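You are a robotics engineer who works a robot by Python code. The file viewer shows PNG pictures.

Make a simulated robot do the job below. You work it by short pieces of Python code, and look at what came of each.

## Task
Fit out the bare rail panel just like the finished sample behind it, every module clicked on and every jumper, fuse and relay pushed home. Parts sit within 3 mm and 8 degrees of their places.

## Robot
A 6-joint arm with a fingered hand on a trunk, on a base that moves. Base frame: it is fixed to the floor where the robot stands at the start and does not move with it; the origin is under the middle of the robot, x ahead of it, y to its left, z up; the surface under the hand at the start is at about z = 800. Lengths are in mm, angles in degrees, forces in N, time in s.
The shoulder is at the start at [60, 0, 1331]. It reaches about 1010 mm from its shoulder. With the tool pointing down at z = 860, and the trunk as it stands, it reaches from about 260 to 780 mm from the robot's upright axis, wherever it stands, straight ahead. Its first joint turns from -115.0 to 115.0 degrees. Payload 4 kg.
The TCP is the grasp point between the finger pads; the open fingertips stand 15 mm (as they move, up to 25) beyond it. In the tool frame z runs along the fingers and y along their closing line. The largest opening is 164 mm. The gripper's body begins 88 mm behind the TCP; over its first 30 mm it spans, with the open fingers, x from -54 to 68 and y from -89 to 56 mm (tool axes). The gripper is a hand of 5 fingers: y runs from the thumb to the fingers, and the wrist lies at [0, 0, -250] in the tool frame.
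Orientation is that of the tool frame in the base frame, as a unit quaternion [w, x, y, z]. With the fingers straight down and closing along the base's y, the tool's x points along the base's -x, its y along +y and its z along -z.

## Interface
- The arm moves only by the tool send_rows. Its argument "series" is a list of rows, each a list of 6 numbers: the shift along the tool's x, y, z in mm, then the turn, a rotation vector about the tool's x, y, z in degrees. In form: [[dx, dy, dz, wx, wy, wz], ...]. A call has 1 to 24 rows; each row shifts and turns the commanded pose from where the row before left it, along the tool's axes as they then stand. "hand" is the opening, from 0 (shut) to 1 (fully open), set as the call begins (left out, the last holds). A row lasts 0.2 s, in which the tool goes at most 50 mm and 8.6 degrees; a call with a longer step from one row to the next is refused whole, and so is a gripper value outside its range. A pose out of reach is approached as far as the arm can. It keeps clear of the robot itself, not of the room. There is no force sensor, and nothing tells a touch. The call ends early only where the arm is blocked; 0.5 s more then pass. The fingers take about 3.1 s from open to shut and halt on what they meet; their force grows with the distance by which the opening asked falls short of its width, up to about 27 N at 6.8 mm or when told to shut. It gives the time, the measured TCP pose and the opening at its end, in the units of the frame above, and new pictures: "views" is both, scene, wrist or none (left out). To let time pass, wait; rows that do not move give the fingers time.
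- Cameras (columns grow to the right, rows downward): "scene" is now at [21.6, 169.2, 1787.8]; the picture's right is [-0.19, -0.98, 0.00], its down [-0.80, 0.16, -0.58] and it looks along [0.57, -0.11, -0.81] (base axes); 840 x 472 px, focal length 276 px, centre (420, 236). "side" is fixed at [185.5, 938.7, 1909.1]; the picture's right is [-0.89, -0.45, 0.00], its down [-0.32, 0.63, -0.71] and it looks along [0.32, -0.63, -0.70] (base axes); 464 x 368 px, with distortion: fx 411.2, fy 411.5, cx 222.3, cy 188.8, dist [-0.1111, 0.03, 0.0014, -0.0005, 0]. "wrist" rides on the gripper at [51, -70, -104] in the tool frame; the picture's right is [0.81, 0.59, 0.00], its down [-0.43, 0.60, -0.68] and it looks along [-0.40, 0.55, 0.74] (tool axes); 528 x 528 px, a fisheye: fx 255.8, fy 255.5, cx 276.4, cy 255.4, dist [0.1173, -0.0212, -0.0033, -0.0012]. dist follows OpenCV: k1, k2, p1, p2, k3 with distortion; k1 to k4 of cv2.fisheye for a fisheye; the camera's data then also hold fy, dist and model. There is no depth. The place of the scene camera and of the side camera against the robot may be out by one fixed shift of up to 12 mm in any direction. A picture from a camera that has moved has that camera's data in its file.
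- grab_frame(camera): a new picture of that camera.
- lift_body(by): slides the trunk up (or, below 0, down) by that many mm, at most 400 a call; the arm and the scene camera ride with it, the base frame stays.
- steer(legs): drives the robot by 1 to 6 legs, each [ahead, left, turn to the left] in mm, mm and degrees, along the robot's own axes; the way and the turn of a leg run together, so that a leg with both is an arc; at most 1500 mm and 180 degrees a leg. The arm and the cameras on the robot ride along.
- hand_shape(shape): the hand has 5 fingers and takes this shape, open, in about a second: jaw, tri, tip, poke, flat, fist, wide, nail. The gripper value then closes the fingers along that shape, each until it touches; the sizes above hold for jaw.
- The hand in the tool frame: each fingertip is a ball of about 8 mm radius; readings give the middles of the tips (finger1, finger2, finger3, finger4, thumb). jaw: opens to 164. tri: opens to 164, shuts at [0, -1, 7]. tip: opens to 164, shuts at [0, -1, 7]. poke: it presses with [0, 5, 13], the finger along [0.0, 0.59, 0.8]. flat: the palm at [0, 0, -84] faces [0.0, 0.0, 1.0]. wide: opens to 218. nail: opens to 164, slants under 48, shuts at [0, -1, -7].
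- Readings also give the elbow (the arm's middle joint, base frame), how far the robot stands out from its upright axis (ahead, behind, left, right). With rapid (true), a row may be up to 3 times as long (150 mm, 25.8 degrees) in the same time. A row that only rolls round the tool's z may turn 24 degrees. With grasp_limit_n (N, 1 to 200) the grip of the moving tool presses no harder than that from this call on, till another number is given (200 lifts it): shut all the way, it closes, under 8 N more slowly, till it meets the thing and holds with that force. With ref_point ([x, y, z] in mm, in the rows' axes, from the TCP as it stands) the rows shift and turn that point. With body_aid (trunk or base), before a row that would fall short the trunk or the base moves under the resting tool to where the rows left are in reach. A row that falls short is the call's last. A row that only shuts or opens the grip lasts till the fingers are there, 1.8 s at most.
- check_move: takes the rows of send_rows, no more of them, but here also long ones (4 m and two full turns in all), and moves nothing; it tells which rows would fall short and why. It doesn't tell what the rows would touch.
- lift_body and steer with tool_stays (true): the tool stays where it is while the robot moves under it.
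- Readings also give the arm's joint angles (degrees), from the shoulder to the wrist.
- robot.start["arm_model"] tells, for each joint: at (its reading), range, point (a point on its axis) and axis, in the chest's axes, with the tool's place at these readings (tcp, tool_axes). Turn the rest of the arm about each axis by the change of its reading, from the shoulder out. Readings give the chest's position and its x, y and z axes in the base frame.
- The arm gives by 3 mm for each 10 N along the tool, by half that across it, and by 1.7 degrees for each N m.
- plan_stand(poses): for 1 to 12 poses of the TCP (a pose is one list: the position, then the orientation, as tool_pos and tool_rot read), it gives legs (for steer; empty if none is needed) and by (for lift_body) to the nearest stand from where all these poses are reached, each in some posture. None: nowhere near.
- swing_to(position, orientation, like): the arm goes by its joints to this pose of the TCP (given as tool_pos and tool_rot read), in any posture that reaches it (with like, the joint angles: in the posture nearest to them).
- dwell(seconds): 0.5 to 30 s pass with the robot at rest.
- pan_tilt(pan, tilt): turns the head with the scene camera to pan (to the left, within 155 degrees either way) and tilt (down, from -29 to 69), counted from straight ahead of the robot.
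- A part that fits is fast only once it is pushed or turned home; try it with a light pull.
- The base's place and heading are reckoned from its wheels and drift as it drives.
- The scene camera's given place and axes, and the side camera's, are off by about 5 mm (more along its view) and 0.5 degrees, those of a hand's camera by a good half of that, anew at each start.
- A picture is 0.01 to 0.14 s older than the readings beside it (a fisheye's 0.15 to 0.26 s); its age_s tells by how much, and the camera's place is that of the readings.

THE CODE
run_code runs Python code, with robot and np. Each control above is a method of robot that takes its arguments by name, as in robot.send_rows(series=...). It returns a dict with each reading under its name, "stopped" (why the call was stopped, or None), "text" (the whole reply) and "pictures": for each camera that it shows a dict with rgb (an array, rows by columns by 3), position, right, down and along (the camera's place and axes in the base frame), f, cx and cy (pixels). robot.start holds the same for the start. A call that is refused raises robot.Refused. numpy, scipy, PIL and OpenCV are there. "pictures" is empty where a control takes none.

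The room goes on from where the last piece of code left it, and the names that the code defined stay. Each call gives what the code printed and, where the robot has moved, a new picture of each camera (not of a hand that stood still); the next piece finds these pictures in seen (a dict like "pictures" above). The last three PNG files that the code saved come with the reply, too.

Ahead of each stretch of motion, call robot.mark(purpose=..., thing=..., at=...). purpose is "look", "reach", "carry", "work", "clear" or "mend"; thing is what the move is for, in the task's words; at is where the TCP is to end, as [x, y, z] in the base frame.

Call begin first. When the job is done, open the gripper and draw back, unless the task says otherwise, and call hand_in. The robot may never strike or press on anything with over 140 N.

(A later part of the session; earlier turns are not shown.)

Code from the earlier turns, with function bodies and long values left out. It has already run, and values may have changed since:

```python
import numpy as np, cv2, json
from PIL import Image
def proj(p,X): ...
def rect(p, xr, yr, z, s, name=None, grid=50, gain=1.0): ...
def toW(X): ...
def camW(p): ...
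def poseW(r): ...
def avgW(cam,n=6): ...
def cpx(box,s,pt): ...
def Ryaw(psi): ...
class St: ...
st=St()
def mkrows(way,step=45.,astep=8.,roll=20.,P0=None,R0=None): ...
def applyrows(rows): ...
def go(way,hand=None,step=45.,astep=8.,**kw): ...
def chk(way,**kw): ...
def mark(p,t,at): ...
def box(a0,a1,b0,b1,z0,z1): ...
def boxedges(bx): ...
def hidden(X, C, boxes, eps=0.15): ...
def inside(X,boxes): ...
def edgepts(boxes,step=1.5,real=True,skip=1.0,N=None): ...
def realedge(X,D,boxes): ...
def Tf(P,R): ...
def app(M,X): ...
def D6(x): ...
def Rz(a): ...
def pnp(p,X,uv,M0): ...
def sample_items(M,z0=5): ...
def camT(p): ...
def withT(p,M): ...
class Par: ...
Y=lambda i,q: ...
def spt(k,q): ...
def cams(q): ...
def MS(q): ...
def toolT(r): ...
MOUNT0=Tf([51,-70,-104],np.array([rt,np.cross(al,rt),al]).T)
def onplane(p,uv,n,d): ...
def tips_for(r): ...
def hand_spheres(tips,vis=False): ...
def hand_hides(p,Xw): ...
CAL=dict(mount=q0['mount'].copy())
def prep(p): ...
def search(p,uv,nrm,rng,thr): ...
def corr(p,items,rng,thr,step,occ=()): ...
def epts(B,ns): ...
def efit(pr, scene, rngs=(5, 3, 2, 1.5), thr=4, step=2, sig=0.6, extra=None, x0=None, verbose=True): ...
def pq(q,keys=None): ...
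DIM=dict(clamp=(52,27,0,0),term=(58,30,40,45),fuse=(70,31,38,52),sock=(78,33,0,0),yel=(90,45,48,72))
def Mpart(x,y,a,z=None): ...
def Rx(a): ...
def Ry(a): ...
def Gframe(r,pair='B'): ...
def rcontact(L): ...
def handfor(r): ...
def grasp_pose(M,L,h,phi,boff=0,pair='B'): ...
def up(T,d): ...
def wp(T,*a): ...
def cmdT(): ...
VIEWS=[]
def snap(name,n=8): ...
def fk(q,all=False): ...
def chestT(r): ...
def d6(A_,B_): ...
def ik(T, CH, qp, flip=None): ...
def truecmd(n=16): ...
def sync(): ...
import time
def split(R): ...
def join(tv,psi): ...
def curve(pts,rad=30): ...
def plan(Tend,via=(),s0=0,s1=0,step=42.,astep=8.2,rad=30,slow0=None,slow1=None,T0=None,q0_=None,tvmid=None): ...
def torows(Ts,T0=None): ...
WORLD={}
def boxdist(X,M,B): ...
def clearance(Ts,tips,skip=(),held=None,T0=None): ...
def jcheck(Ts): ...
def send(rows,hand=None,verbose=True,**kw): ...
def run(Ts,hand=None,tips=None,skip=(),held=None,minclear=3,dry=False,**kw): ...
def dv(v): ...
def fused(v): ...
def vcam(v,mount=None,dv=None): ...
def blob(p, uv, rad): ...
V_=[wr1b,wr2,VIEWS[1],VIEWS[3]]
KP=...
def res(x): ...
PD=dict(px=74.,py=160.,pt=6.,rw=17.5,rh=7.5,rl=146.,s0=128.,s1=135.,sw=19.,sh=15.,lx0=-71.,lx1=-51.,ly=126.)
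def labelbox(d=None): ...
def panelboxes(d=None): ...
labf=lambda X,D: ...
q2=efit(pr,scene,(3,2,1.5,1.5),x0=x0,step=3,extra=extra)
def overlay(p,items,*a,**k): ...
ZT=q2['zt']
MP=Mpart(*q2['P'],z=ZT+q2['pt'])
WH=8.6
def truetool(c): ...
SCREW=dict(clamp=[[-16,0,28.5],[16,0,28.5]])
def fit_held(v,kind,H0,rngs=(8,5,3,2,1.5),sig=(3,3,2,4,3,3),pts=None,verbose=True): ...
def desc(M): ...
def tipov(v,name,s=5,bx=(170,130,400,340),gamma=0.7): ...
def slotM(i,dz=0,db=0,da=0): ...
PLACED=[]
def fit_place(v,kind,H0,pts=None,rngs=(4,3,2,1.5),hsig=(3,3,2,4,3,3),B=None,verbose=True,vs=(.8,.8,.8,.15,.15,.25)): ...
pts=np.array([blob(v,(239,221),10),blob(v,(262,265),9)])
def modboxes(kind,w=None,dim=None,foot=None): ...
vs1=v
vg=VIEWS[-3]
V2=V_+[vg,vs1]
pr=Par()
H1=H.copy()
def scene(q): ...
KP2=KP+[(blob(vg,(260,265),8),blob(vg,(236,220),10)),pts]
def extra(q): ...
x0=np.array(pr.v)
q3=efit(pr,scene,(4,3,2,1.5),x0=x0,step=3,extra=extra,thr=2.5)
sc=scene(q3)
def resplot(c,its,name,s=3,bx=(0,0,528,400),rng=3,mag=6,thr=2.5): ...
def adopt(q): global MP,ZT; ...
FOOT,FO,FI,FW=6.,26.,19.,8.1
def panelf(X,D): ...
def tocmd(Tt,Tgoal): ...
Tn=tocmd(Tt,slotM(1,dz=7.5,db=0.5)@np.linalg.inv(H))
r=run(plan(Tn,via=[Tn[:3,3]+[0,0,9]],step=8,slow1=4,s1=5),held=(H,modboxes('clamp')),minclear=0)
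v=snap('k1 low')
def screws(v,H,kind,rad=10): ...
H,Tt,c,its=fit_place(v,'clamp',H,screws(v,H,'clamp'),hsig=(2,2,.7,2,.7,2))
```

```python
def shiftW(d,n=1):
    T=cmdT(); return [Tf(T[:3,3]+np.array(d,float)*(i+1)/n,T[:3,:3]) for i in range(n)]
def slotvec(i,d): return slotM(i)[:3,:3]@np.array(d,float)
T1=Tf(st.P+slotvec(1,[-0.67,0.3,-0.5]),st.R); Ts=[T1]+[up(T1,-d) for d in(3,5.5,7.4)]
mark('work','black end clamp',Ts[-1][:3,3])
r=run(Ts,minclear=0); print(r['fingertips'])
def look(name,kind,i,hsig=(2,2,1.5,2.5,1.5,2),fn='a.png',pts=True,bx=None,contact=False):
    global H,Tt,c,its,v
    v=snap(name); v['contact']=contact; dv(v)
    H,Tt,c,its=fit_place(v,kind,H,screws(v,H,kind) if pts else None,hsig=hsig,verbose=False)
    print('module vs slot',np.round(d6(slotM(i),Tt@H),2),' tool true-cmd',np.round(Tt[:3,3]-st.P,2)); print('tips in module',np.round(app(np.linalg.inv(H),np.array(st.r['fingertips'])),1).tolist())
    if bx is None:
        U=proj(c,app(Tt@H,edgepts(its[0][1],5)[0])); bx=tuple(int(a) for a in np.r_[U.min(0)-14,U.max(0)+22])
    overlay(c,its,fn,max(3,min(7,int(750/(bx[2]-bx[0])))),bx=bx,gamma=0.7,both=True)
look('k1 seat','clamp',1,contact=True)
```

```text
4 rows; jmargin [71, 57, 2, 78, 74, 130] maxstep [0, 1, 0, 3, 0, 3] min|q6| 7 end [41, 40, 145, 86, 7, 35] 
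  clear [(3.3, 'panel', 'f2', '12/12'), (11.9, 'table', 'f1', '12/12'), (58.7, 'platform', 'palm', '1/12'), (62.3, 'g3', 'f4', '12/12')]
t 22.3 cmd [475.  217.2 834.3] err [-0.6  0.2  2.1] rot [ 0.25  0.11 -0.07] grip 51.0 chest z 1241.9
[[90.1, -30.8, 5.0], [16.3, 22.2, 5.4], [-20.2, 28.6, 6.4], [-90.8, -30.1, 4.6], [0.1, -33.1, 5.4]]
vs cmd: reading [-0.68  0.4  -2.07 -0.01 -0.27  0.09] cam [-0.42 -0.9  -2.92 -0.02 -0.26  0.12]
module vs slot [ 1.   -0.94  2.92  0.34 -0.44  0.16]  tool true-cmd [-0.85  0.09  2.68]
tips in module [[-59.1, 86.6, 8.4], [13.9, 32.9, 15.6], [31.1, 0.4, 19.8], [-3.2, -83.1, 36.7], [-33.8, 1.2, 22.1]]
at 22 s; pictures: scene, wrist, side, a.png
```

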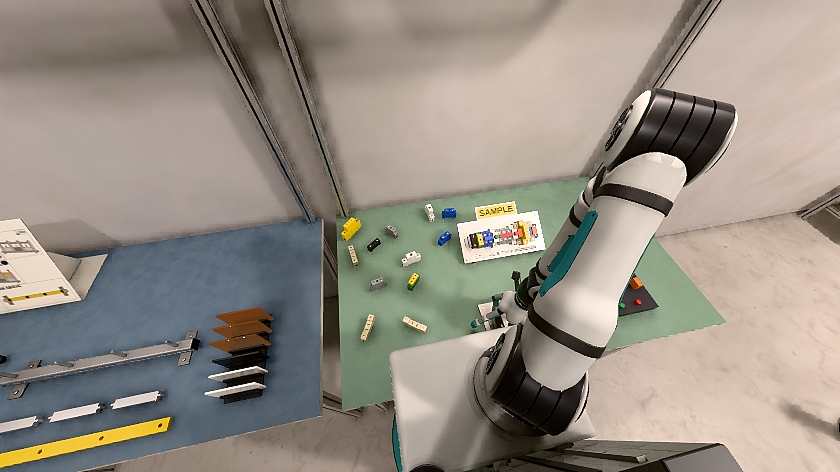

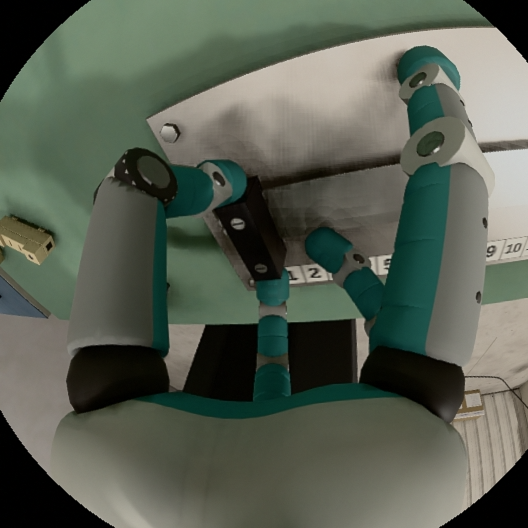

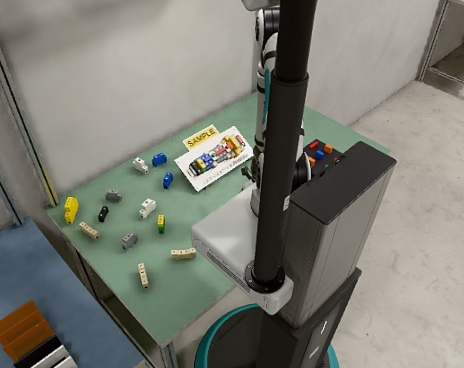

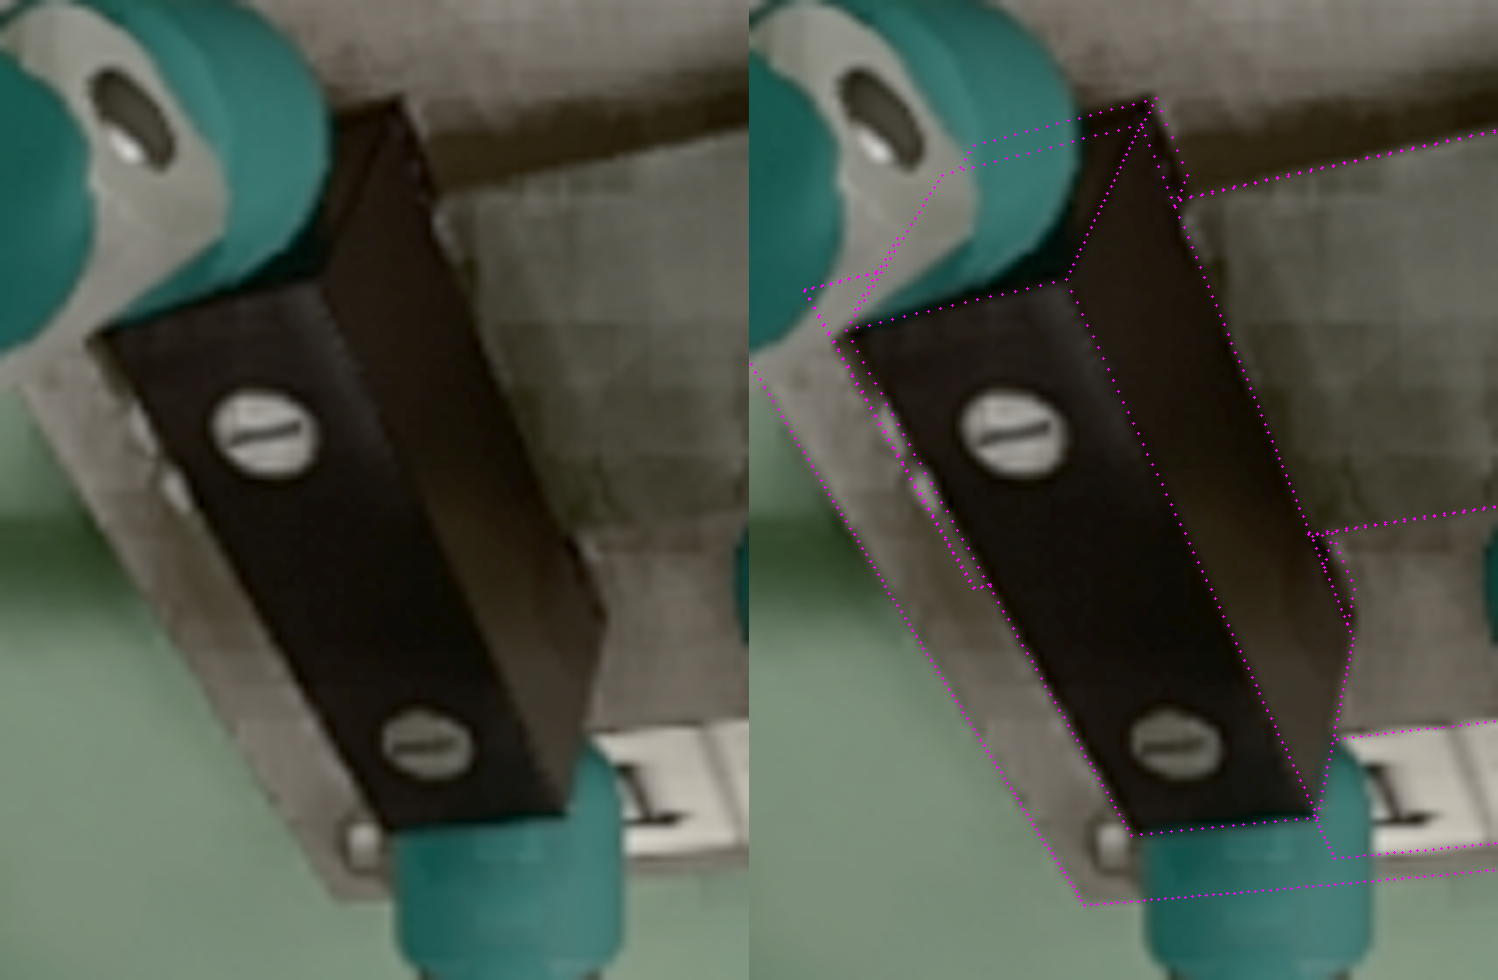

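```python
r=run(shiftW(slotvec(1,[-0.5,0.5,-4]),2),minclear=-3); print(r['fingertips'])
look('k1 press','clamp',1,contact=True)
```

```text
2 rows; jmargin [71, 59, 2, 75, 74, 139] maxstep [0, 1, 0, 7, 0, 7] min|q6| 7 end [41, 41, 144, 89, 7, 31] 
  clear [(-1.7, 'panel', 'f1', '6/6'), (5.5, 'table', 'f1', '6/6'), (64.0, 'g3', 'f4', '2/6'), (65.6, 'platform', 'palm', '1/6')]
t 23.4 cmd [475.5 216.7 830.3] err [ 0.2 -0.7  1.5] rot [-0.01  0.11 -0.15] grip 48.7 chest z 1241.8
[[92.1, -29.3, 3.0], [15.3, 20.8, 3.5], [-19.6, 26.4, 6.3], [-90.8, -30.1, 4.6], [-0.3, -30.1, 6.3]]
vs cmd: reading [ 0.54 -0.11 -1.61 -0.09 -0.02  0.16] cam [ 0.68  0.57 -2.68 -0.19 -0.11  0.15]
module vs slot [ 1.22 -0.64  2.29 -7.67 -0.8   0.15]  tool true-cmd [-1.12 -0.93  2.01]
tips in module [[-58.6, 88.7, 18.9], [12.5, 30.9, 18.1], [28.4, -0.7, 15.8], [-3.5, -85.7, 20.8], [-31.3, 0.4, 17.4]]
at 23 s; pictures: scene, wrist, side, a.png
```

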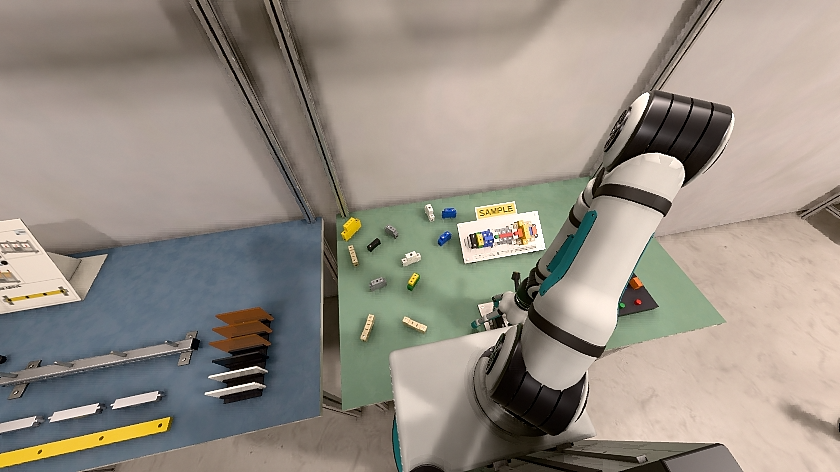

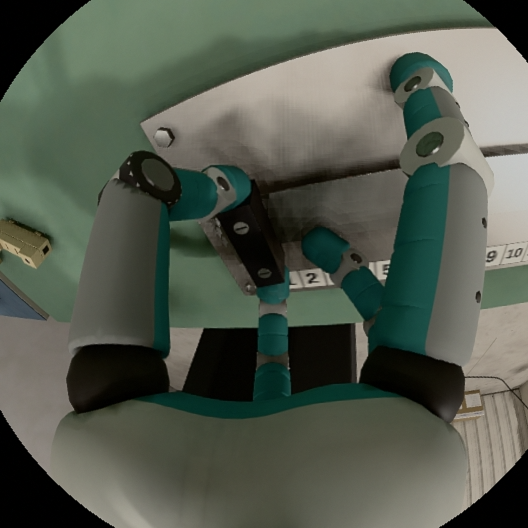

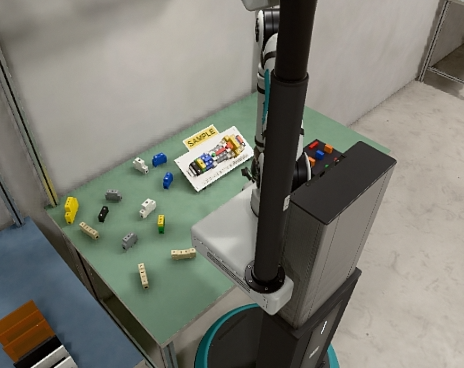

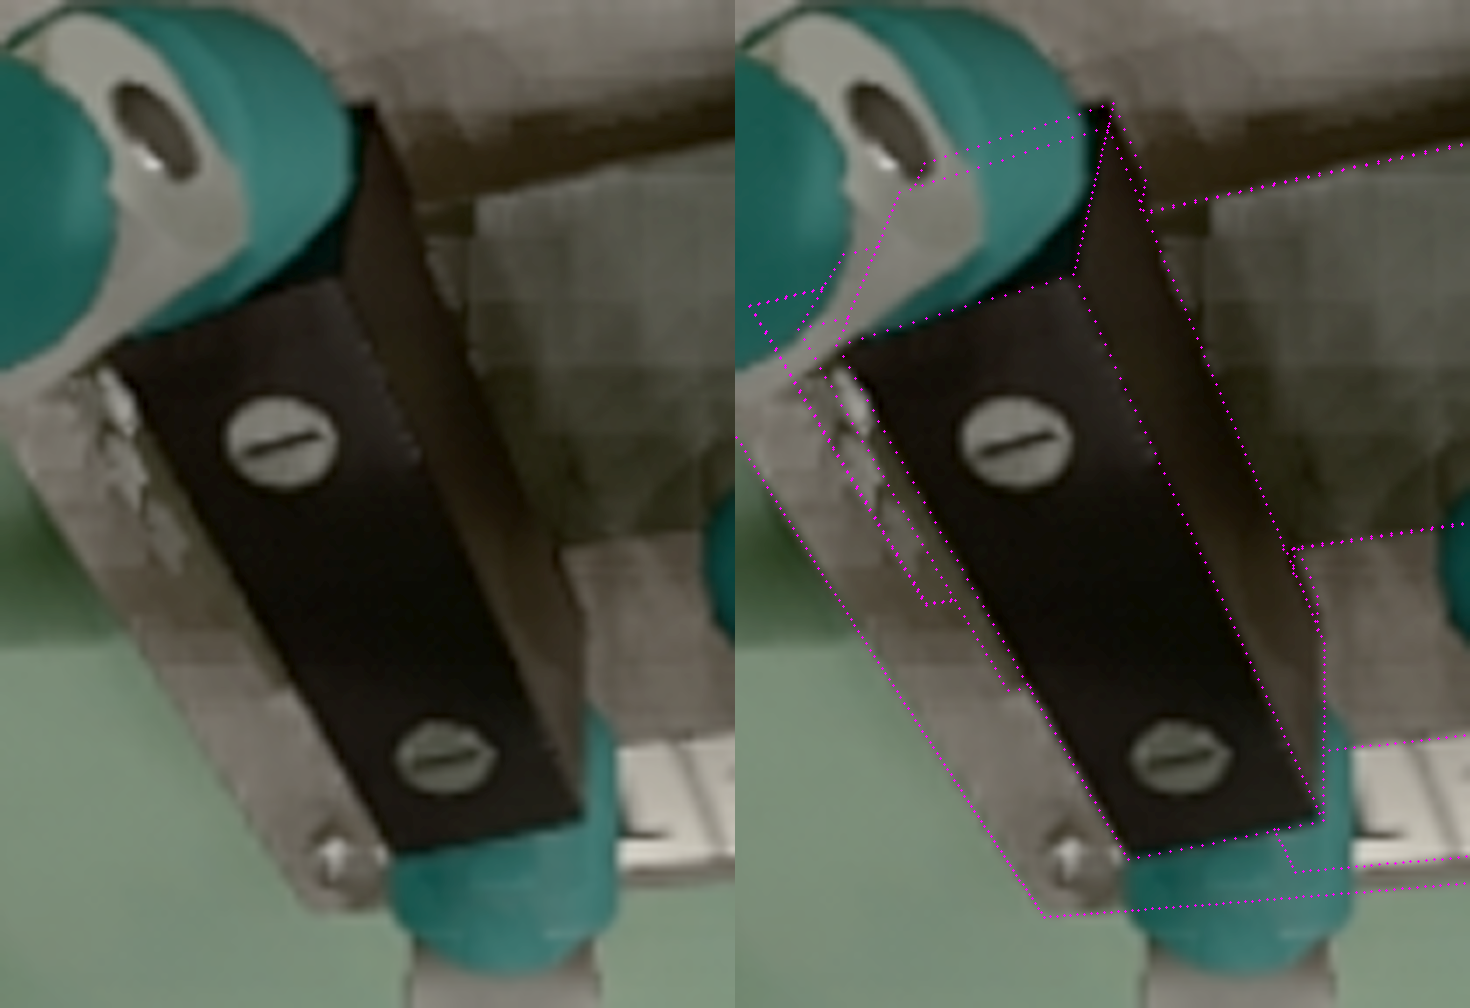

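```python
mark('work','black end clamp',st.P+[0,0,3])
r=send(torows(shiftW(slotvec(1,[0,-1.2,3]),1)))
r=send([[0]*6],hand=handfor(41)); print(r['fingertips'])
v=snap('k1 released'); dv(v)
def fit_free(v,kind,M0,pts=None,rngs=(5,3,2,1.5),sig=(2,2,2,3,2,2),B=None,verbose=False,others=()):
    pr=Par(); pr.add('v',np.zeros(6),(.8,.8,.8,.15,.15,.25)); pr.add('m',np.zeros(6),sig); B=modboxes(kind) if B is None else B
    fixed=[(MP,panelboxes(),panelf),(MP,labelbox(),labf)]+[(p[2],p[3]) for p in PLACED]+list(others)
    scene=lambda q:[(vcam(v,dv=q['v']),[(M0@D6(q['m']),B)]+fixed,[])]
    ex=None if pts is None else (lambda q:(proj(vcam(v,dv=q['v']),app(M0@D6(q['m']),np.array(SCREW[kind])))-pts).ravel()/0.25)
    q=efit(pr,scene,rngs,thr=2.5,step=2.5,extra=ex,verbose=verbose)
    if verbose: pq(q)
    c,its,_=scene(q)[0]; v['dv']=q['v']; return its[0][0],truetool(c),c,its
def ovl(c,its,fn='a.png',gamma=0.7):
    U=proj(c,app(its[0][0],edgepts(its[0][1],5)[0])); bx=tuple(int(a) for a in np.clip(np.r_[U.min(0)-14,U.max(0)+22],0,528))
    overlay(c,its,fn,max(3,min(7,int(750/(bx[2]-bx[0])))),bx=bx,gamma=gamma,both=True)
M0=slotM(1,dz=2.5,db=-0.7,da=-1)
M,Tt,c,its=fit_free(v,'clamp',M0,screws(v,np.linalg.inv(truetool(vcam(v)))@M0,'clamp'),verbose=True)
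print('module vs slot',np.round(d6(slotM(1),M),2)); ovl(c,its)
```

```text
t 24.1 cmd [475.5 217.9 833.3] err [-0.4 -0.9 -0.1] rot [-0.01  0.11 -0.15] grip 49.7 chest z 1241.7
t 25.8 cmd [475.5 217.9 833.3] err [-0.  -0.5  0.1] rot [-0.16  0.3   0.03] grip 67.9 chest z 1241.7
[[111.3, -36.3, -9.5], [26.7, 36.6, 7.6], [-24.4, 33.8, 6.9], [-112.9, -37.2, -10.5], [-0.5, -41.5, 5.8]]
vs cmd: reading [ 0.48  0.2  -0.2  -0.34  0.06  0.02] cam [ 0.93 -0.54 -1.83 -0.3   0.03  0.23]
fit n=650 median 0.21 px, inliers 0.90
   v [-0.87  0.53 -1.07  0.28 -0.04  0.1 ] +- [0.13 0.05 0.1  0.07 0.08 0.04]
   m [-0.81  0.2   0.61 -4.66 -0.25 -0.2 ] +- [0.22 0.19 0.25 0.27 0.27 0.16]
module vs slot [ 0.19 -0.5   3.11 -4.66 -0.25 -0.2 ]
at 26 s; pictures: scene, wrist, side, a.png
```

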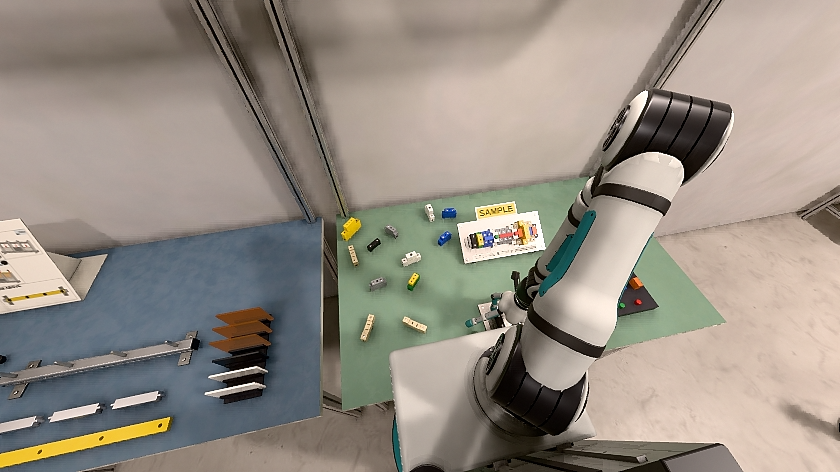

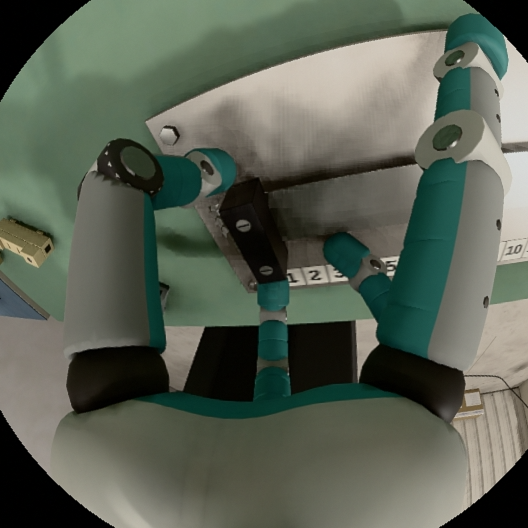

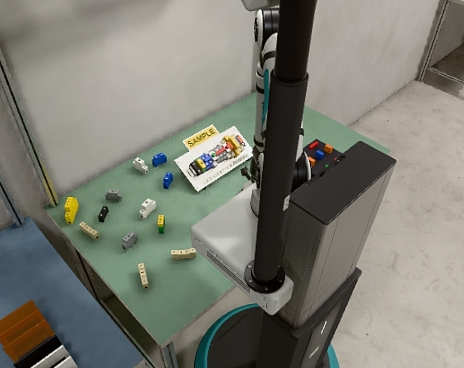

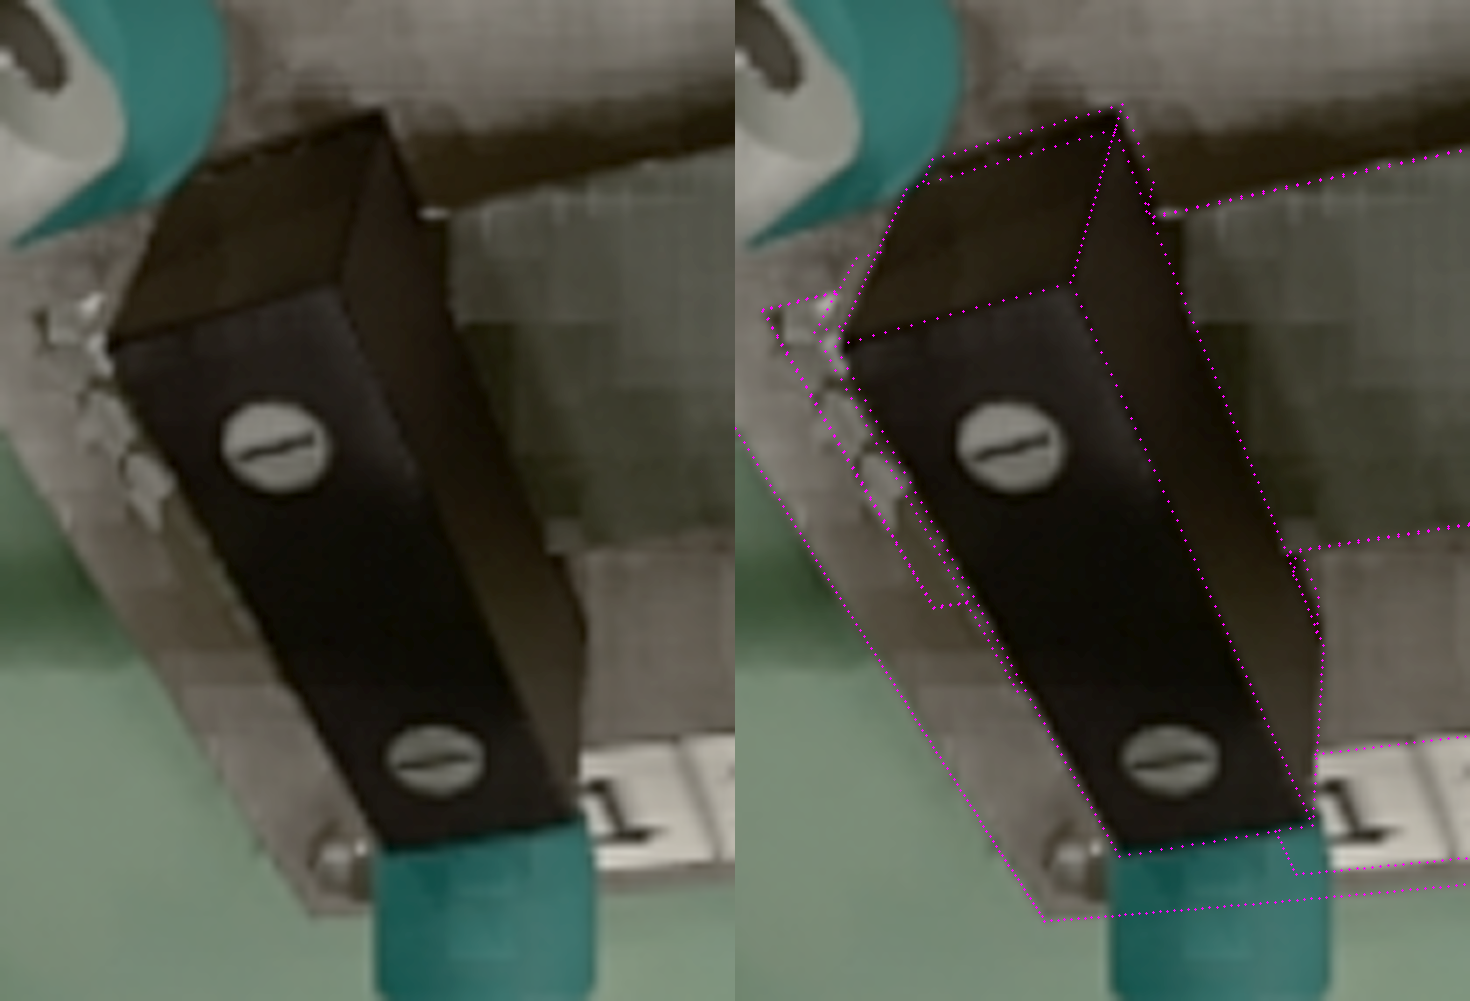

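```python
def Lfor(r): return r*1.902-16
def press_pose(M,ztop,r,phi,boff=0): return grasp_pose(M,Lfor(r),ztop+8,phi,boff)
rp=20
Tpr=press_pose(slotM(1),27.8+3.1,rp,8,boff=0.0)   # tips just on the top
Tc1=tocmd(Tt,Tpr); print(np.round(d6(cmdT(),Tc1),1))
Tup=Tf(np.r_[st.P[:2],Tc1[2,3]+5],st.R)
r=run(plan(Tup,step=14),minclear=0)
Ts=plan(up(Tc1,3),step=2.2); print(len(Ts))
mark('work','black end clamp',up(Tc1,-8)[:3,3])
r=run(Ts,hand=handfor(rp),minclear=0,tips=tips_for(rp)); print(r['fingertips'])
v=snap('k1 before press',4); dv(v); c=vcam(v); tipov(v,'b.png')
print('tips in slot',np.round(app(np.linalg.inv(slotM(1))@truetool(c),np.array(r['fingertips'])),1).tolist())
```

```text
[ -6.3   0.1 -17.8  -0.9   0.9  -0.2]
2 rows; jmargin [71, 53, 0, 89, 73, 114] maxstep [0, 3, 1, 12, 1, 12] min|q6| 7 end [41, 35, 147, 64, 8, 58] 
  clear [(2.6, 'panel', 'f2', '1/6'), (15.4, 'table', 'f2', '1/6'), (48.7, 'platform', 'palm', '6/6'), (59.9, 'g3', 'f4', '1/6')]
t 27.3 cmd [475.5 217.9 856.8] err [ 0.3 -0.7  0.2] rot [ 0.04  0.22 -0.14] grip 65.2 chest z 1241.8
2
2 rows; jmargin [72, 53, 0, 95, 74, 116] maxstep [1, 0, 0, 6, 1, 5] min|q6| 7 end [40, 35, 147, 69, 7, 53] 
  clear [(18.0, 'panel', 'th', '6/6'), (37.9, 'table', 'f2', '6/6'), (48.8, 'platform', 'palm', '1/6'), (64.9, 'g3', 'f4', '6/6')]
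would fall short: row 2 (row 2: joint 3 at its end (1 is at the shoulder); short by 4.0 mm and 1.0 degrees; the last pose is in reach with the trunk moved by 50.0 mm; with body_aid the robot looks for a place from which the rows are in reach)
fingertips at the last pose, as now bent (base frame): [[552.0, -61.0, 850.0], [486.0, 29.0, 843.0], [487.0, 76.0, 850.0], [559.0, 160.0, 882.0], [562.0, 50.0, 850.0]]
Traceback (most recent call last):
  File "code35", line 11, in <module>
    r=run(Ts,hand=handfor(rp),minclear=0,tips=tips_for(rp)); print(r['fingertips'])
  File "code18", line 90, in run
    if not t.startswith('every row') or cl[0][0]<minclear or jc=='UNREACHABLE': raise RuntimeError('check failed, not moved')
                                                                                ^^^^^^^^^^^^^^^^^^^^^^^^^^^^^^^^^^^^^^^^^^^^^
RuntimeError: check failed, not moved
at 27 s; pictures: scene, wrist, side
```

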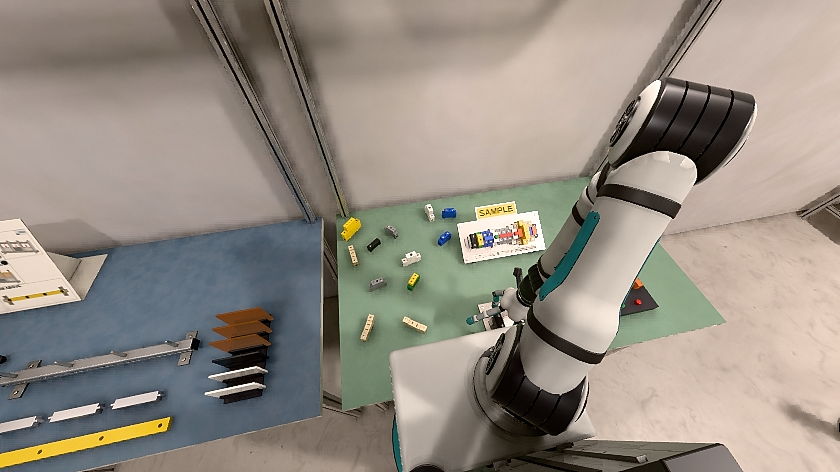

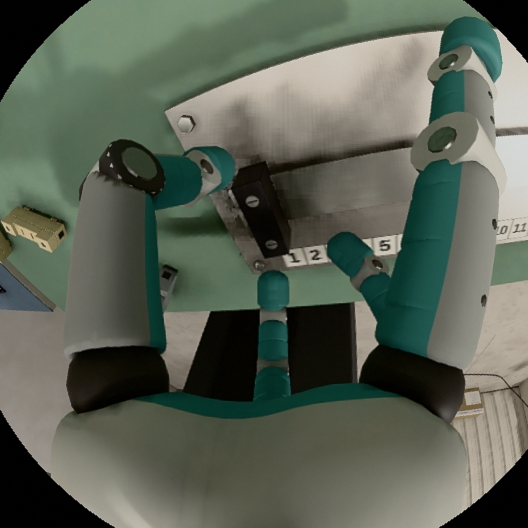

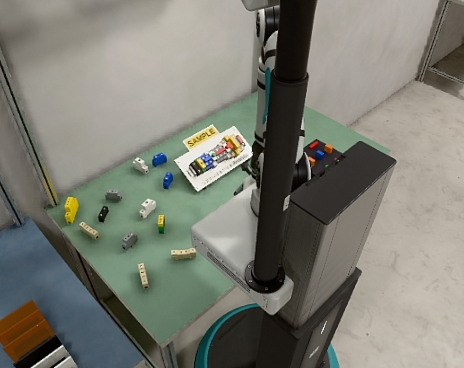

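```python
Tpr=press_pose(slotM(1),27.8+3.1,rp,14,boff=0.0)
Ttn=cmdT()@np.linalg.inv(VIEWS[-1]['Tc'])@Tt
Tc1=tocmd(Ttn,Tpr); print(np.round(d6(cmdT(),Tc1),1))
Ts=plan(up(Tc1,3),astep=2); mark('work','black end clamp',up(Tc1,-8)[:3,3])
r=run(Ts,hand=handfor(rp),minclear=0,tips=tips_for(rp)); print(r['fingertips'])
v=snap('k1 before press',4); dv(v); c=vcam(v); tipov(v,'b.png')
print('tips in slot',np.round(app(np.linalg.inv(slotM(1))@truetool(c),np.array(r['fingertips'])),1).tolist())
```

```text
[-2.2  1.6  6.1  1.  -4.8 -0.1]
3 rows; jmargin [68, 54, 1, 106, 68, 104] maxstep [1, 1, 1, 4, 2, 3] min|q6| 8 end [44, 37, 144, 50, 13, 68] 
  clear [(18.0, 'panel', 'th', '9/9'), (33.7, 'table', 'f1', '9/9'), (48.9, 'platform', 'palm', '1/9'), (70.6, 'g3', 'f4', '1/9')]
t 28.4 cmd [473.4 220.5 854. ] err [-2.2  1.1  1.5] rot [-0.13  0.14 -0.02] grip 31.6 chest z 1242.2
[[111.1, -36.1, -9.1], [13.8, 18.9, 5.7], [-15.1, 20.7, 6.6], [-112.9, -37.2, -10.5], [0.2, -22.9, 6.1]]
vs cmd: reading [-2.09  1.69 -1.19 -0.17  0.08  0.05] cam [-0.94  1.1  -1.54 -0.17 -0.01 -0.03]
tips in slot [[-68.5, 100.9, 31.9], [14.1, 24.4, 35.9], [24.9, -2.0, 41.5], [0.3, -105.6, 84.7], [-21.3, -1.0, 41.6]]
at 29 s; pictures: scene, wrist, side, b.png
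```

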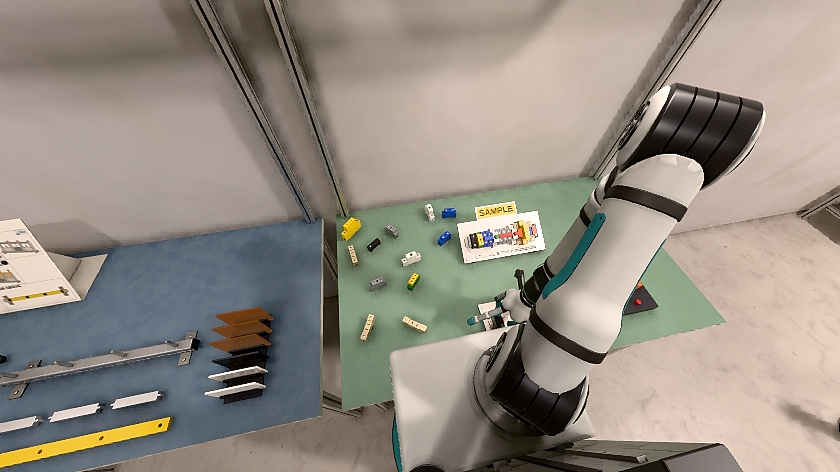

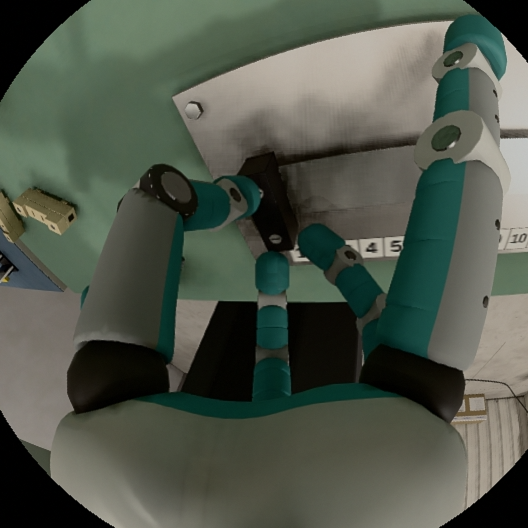

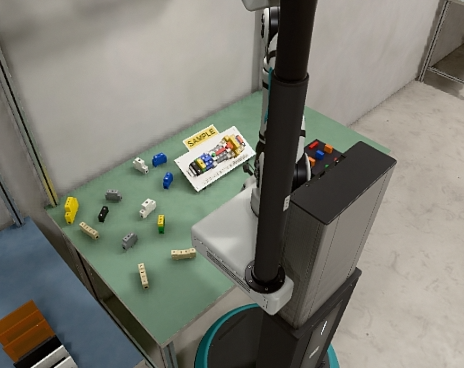

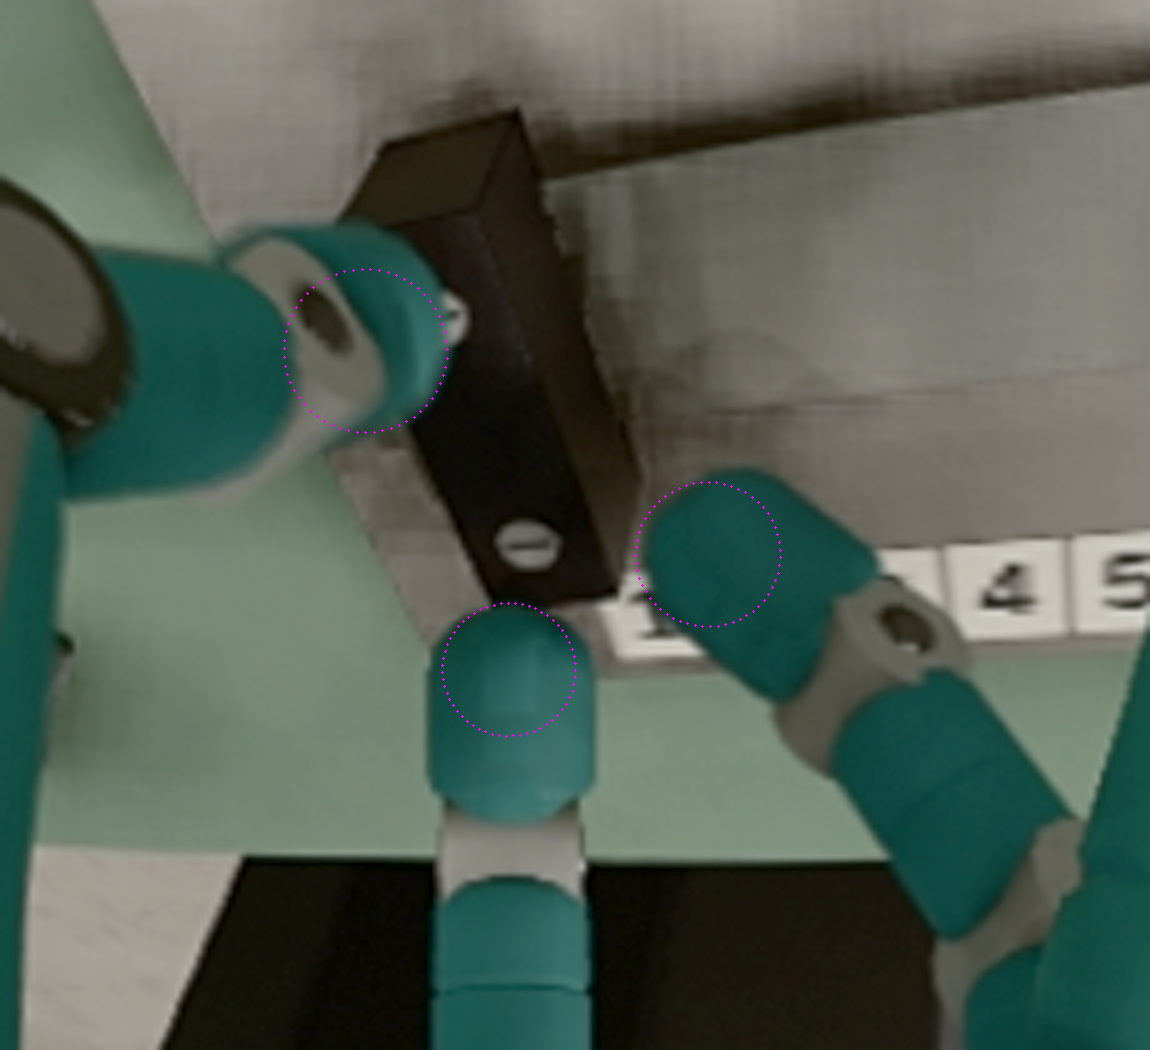

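```python
def snap(name,n=8):
    time.sleep(0.7); robot.grab_frame(camera='wrist')
    p=avgW('wrist',n); p['Tt']=toolT(st.r); p['Tc']=cmdT(); p['tips']=np.array(st.r['fingertips']); p['name']=name; p['q']=st.r['joint angles']; VIEWS.append(p); return p
v=snap('k1 before press',6); v['tips']=tips_for(20.5); print(v['sd'])
M,Tt,c,its=fit_free(v,'clamp',M,rngs=(4,2,1.5),sig=(.7,.7,.7,1,1,1))
print('module vs slot',np.round(d6(slotM(1),M),2),'true-cmd',np.round(Tt[:3,3]-st.P,2)); print('tips in slot',np.round(app(np.linalg.inv(slotM(1))@Tt,v['tips']),1).tolist())
Tc1=tocmd(Tt,Tpr); Tc1[:3,:3]=st.R
r=run([up(Tc1,d) for d in(1,-2,-5,-8)],minclear=0,tips=v['tips']); print(r['fingertips'])
v=snap('k1 pressed',6); v['contact']=True; dv(v)
M,Tt,c,its=fit_free(v,'clamp',slotM(1,dz=1.5),sig=(2,2,2,4,2,2))
print('module vs slot',np.round(d6(slotM(1),M),2),'true-cmd',np.round(Tt[:3,3]-st.P,2)); print('tips in slot',np.round(app(np.linalg.inv(slotM(1))@Tt,v['tips']),1).tolist()); ovl(c,its)
```

```text
4.757507146369117
module vs slot [-0.79 -0.58  3.43 -4.14  0.71 -0.52] true-cmd [-1.93  0.38  2.04]
tips in slot [[-68.1, 102.6, 35.2], [13.4, 21.8, 36.7], [20.9, -0.4, 42.3], [1.5, -104.5, 86.6], [-18.1, -0.5, 42.4]]
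4 rows; jmargin [68, 56, 3, 109, 68, 105] maxstep [0, 1, 1, 2, 0, 2] min|q6| 12 end [44, 39, 143, 55, 12, 63] 
  clear [(8.5, 'panel', 'th', '12/12'), (22.3, 'table', 'f1', '12/12'), (51.2, 'platform', 'palm', '1/12'), (67.8, 'g3', 'f4', '12/12')]
t 29.9 cmd [474.7 220.2 842.6] err [-2.4  0.4  5.2] rot [-0.08 -0.01 -0.04] grip 24.1 chest z 1242.5
[[112.0, -37.1, -10.9], [12.8, 15.6, 7.5], [-9.8, 9.1, 3.4], [-112.3, -36.5, -10.4], [-0.3, -13.4, 1.9]]
vs cmd: reading [-2.3   1.77 -4.93 -0.    0.08  0.03] cam [-2.51  0.43 -5.33 -0.06  0.11 -0.08]
module vs slot [ 0.59 -1.14 -1.42 -1.21 -0.52  1.22] true-cmd [-1.9   0.58  5.03]
tips in slot [[-70.2, 102.1, 26.8], [10.8, 22.1, 27.3], [11.7, 0.3, 36.9], [0.4, -104.8, 77.1], [-12.7, 2.6, 38.0]]
at 30 s; pictures: scene, wrist, side, a.png
```

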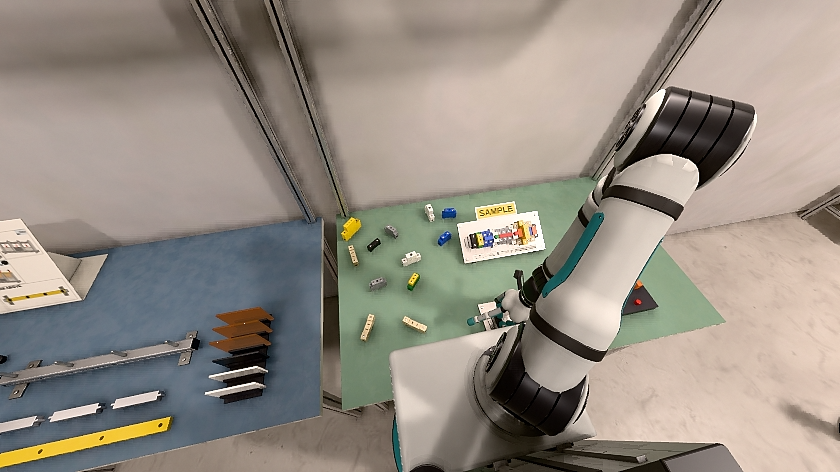

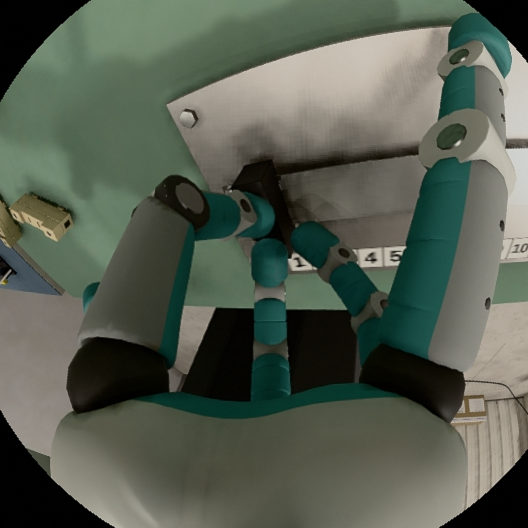

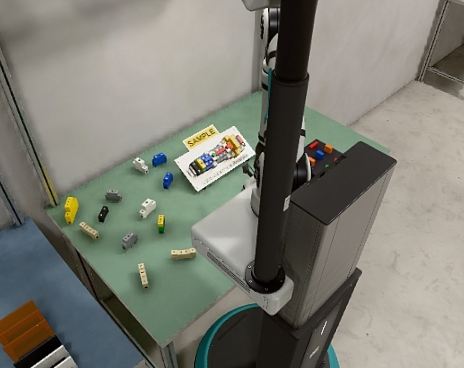

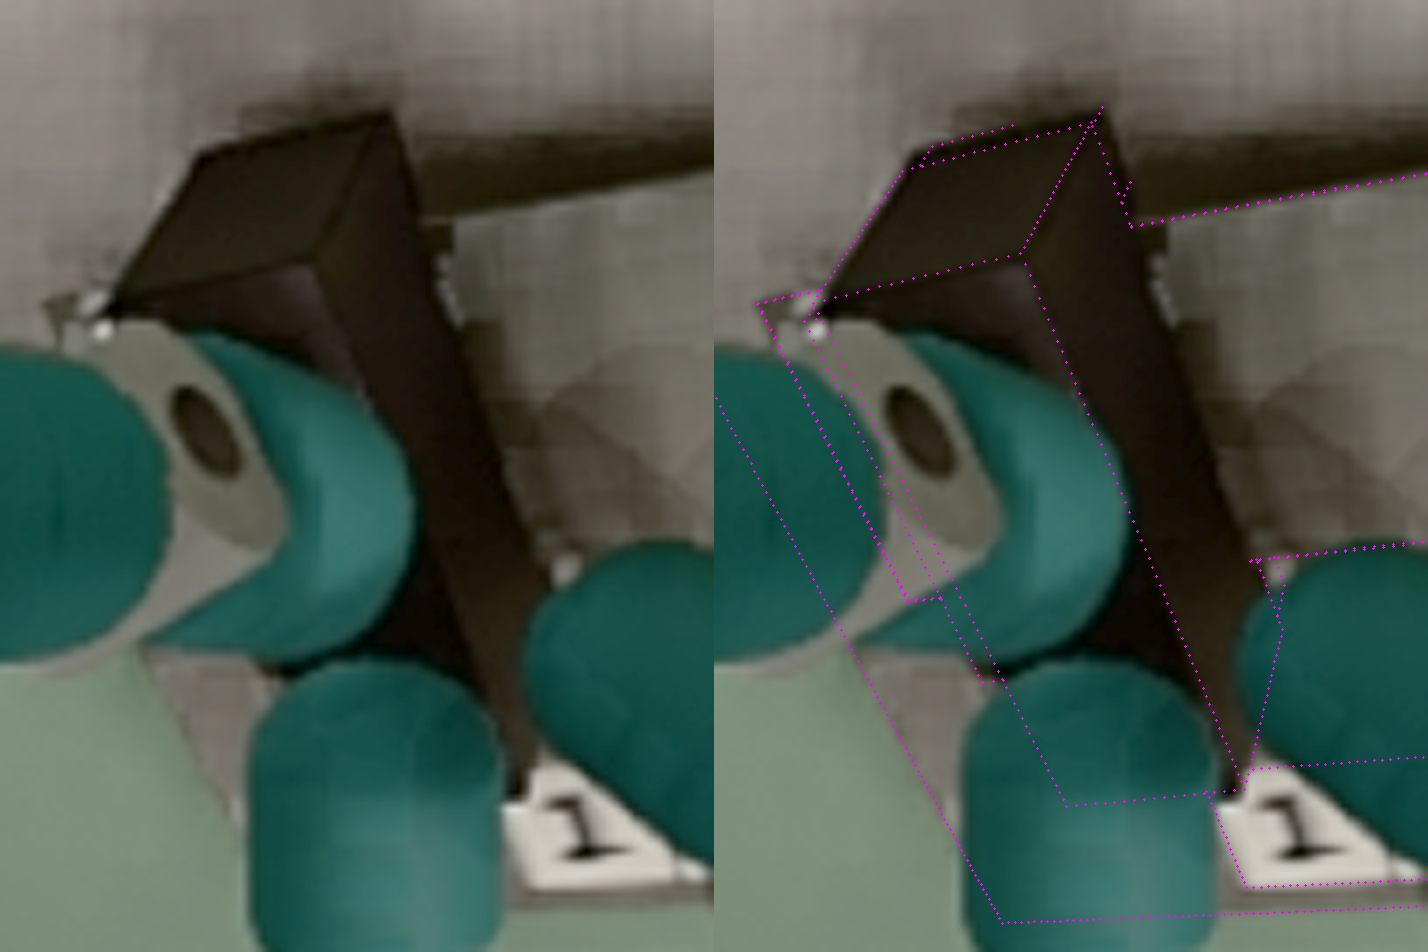

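```python
Ttn=cmdT()@np.linalg.inv(VIEWS[-2]['Tc'])@truetool(vcam(VIEWS[-2],dv=VIEWS[-2]['dv']))
Tg=tocmd(Ttn,grasp_pose(slotM(1),53.5,21,14))
mark('work','black end clamp',Tg[:3,3])
r=run([up(cmdT(),5),up(cmdT(),11)],minclear=0)
r=run(plan(Tf(np.r_[Tg[:2,3],st.P[2]],Tg[:3,:3]),step=1.5),hand=handfor(43),minclear=0)
v=snap('k1 after press'); v['tips']=tips_for(43); dv(v); print(v['sd'])
M0=slotM(1,dz=0)
M,Tt,c,its=fit_free(v,'clamp',M0,screws(v,np.linalg.inv(truetool(vcam(v)))@M0,'clamp'),verbose=True)
print('module vs slot',np.round(d6(slotM(1),M),2),'true-cmd',np.round(Tt[:3,3]-st.P,2)); ovl(c,its)
```

```text
2 rows; jmargin [68, 55, 3, 111, 68, 104] maxstep [0, 1, 0, 3, 1, 3] min|q6| 13 end [44, 37, 144, 50, 13, 68] 
  clear [(10.1, 'panel', 'f2', '1/6'), (23.6, 'table', 'f1', '1/6'), (51.5, 'platform', 'palm', '6/6'), (68.1, 'g3', 'f4', '1/6')]
t 31.0 cmd [474.7 220.2 853.6] err [-1.  -1.5  1.1] rot [-0.13  0.14 -0.02] grip 25.2 chest z 1242.0
4 rows; jmargin [68, 55, 3, 115, 67, 101] maxstep [0, 1, 0, 1, 0, 1] min|q6| 13 end [44, 37, 144, 47, 14, 71] 
  clear [(14.3, 'panel', 'f3', '1/12'), (32.6, 'table', 'f1', '12/12'), (51.5, 'platform', 'palm', '1/12'), (73.1, 'g3', 'f4', '1/12')]
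t 32.4 cmd [474.7 215.3 853.6] err [-0.9  0.9  0.4] rot [-0.09 -0.18  0.15] grip 69.1 chest z 1242.2
vs cmd: reading [-1.2   0.54 -0.15  0.1   0.13 -0.19] cam [-0.81  0.63 -1.58 -0.05  0.07 -0.13]
3.826132251912175
fit n=643 median 0.20 px, inliers 0.89
   v [-0.93  1.41 -0.5   0.27  0.05  0.08] +- [0.15 0.07 0.12 0.07 0.08 0.04]
   m [-0.1  -0.36  0.52 -0.56 -0.07  0.68] +- [0.21 0.21 0.31 0.32 0.31 0.2 ]
module vs slot [-0.1  -0.36  0.52 -0.56 -0.07  0.68] true-cmd [-2.12  0.64  1.18]
at 32 s; pictures: scene, wrist, side, a.png
```

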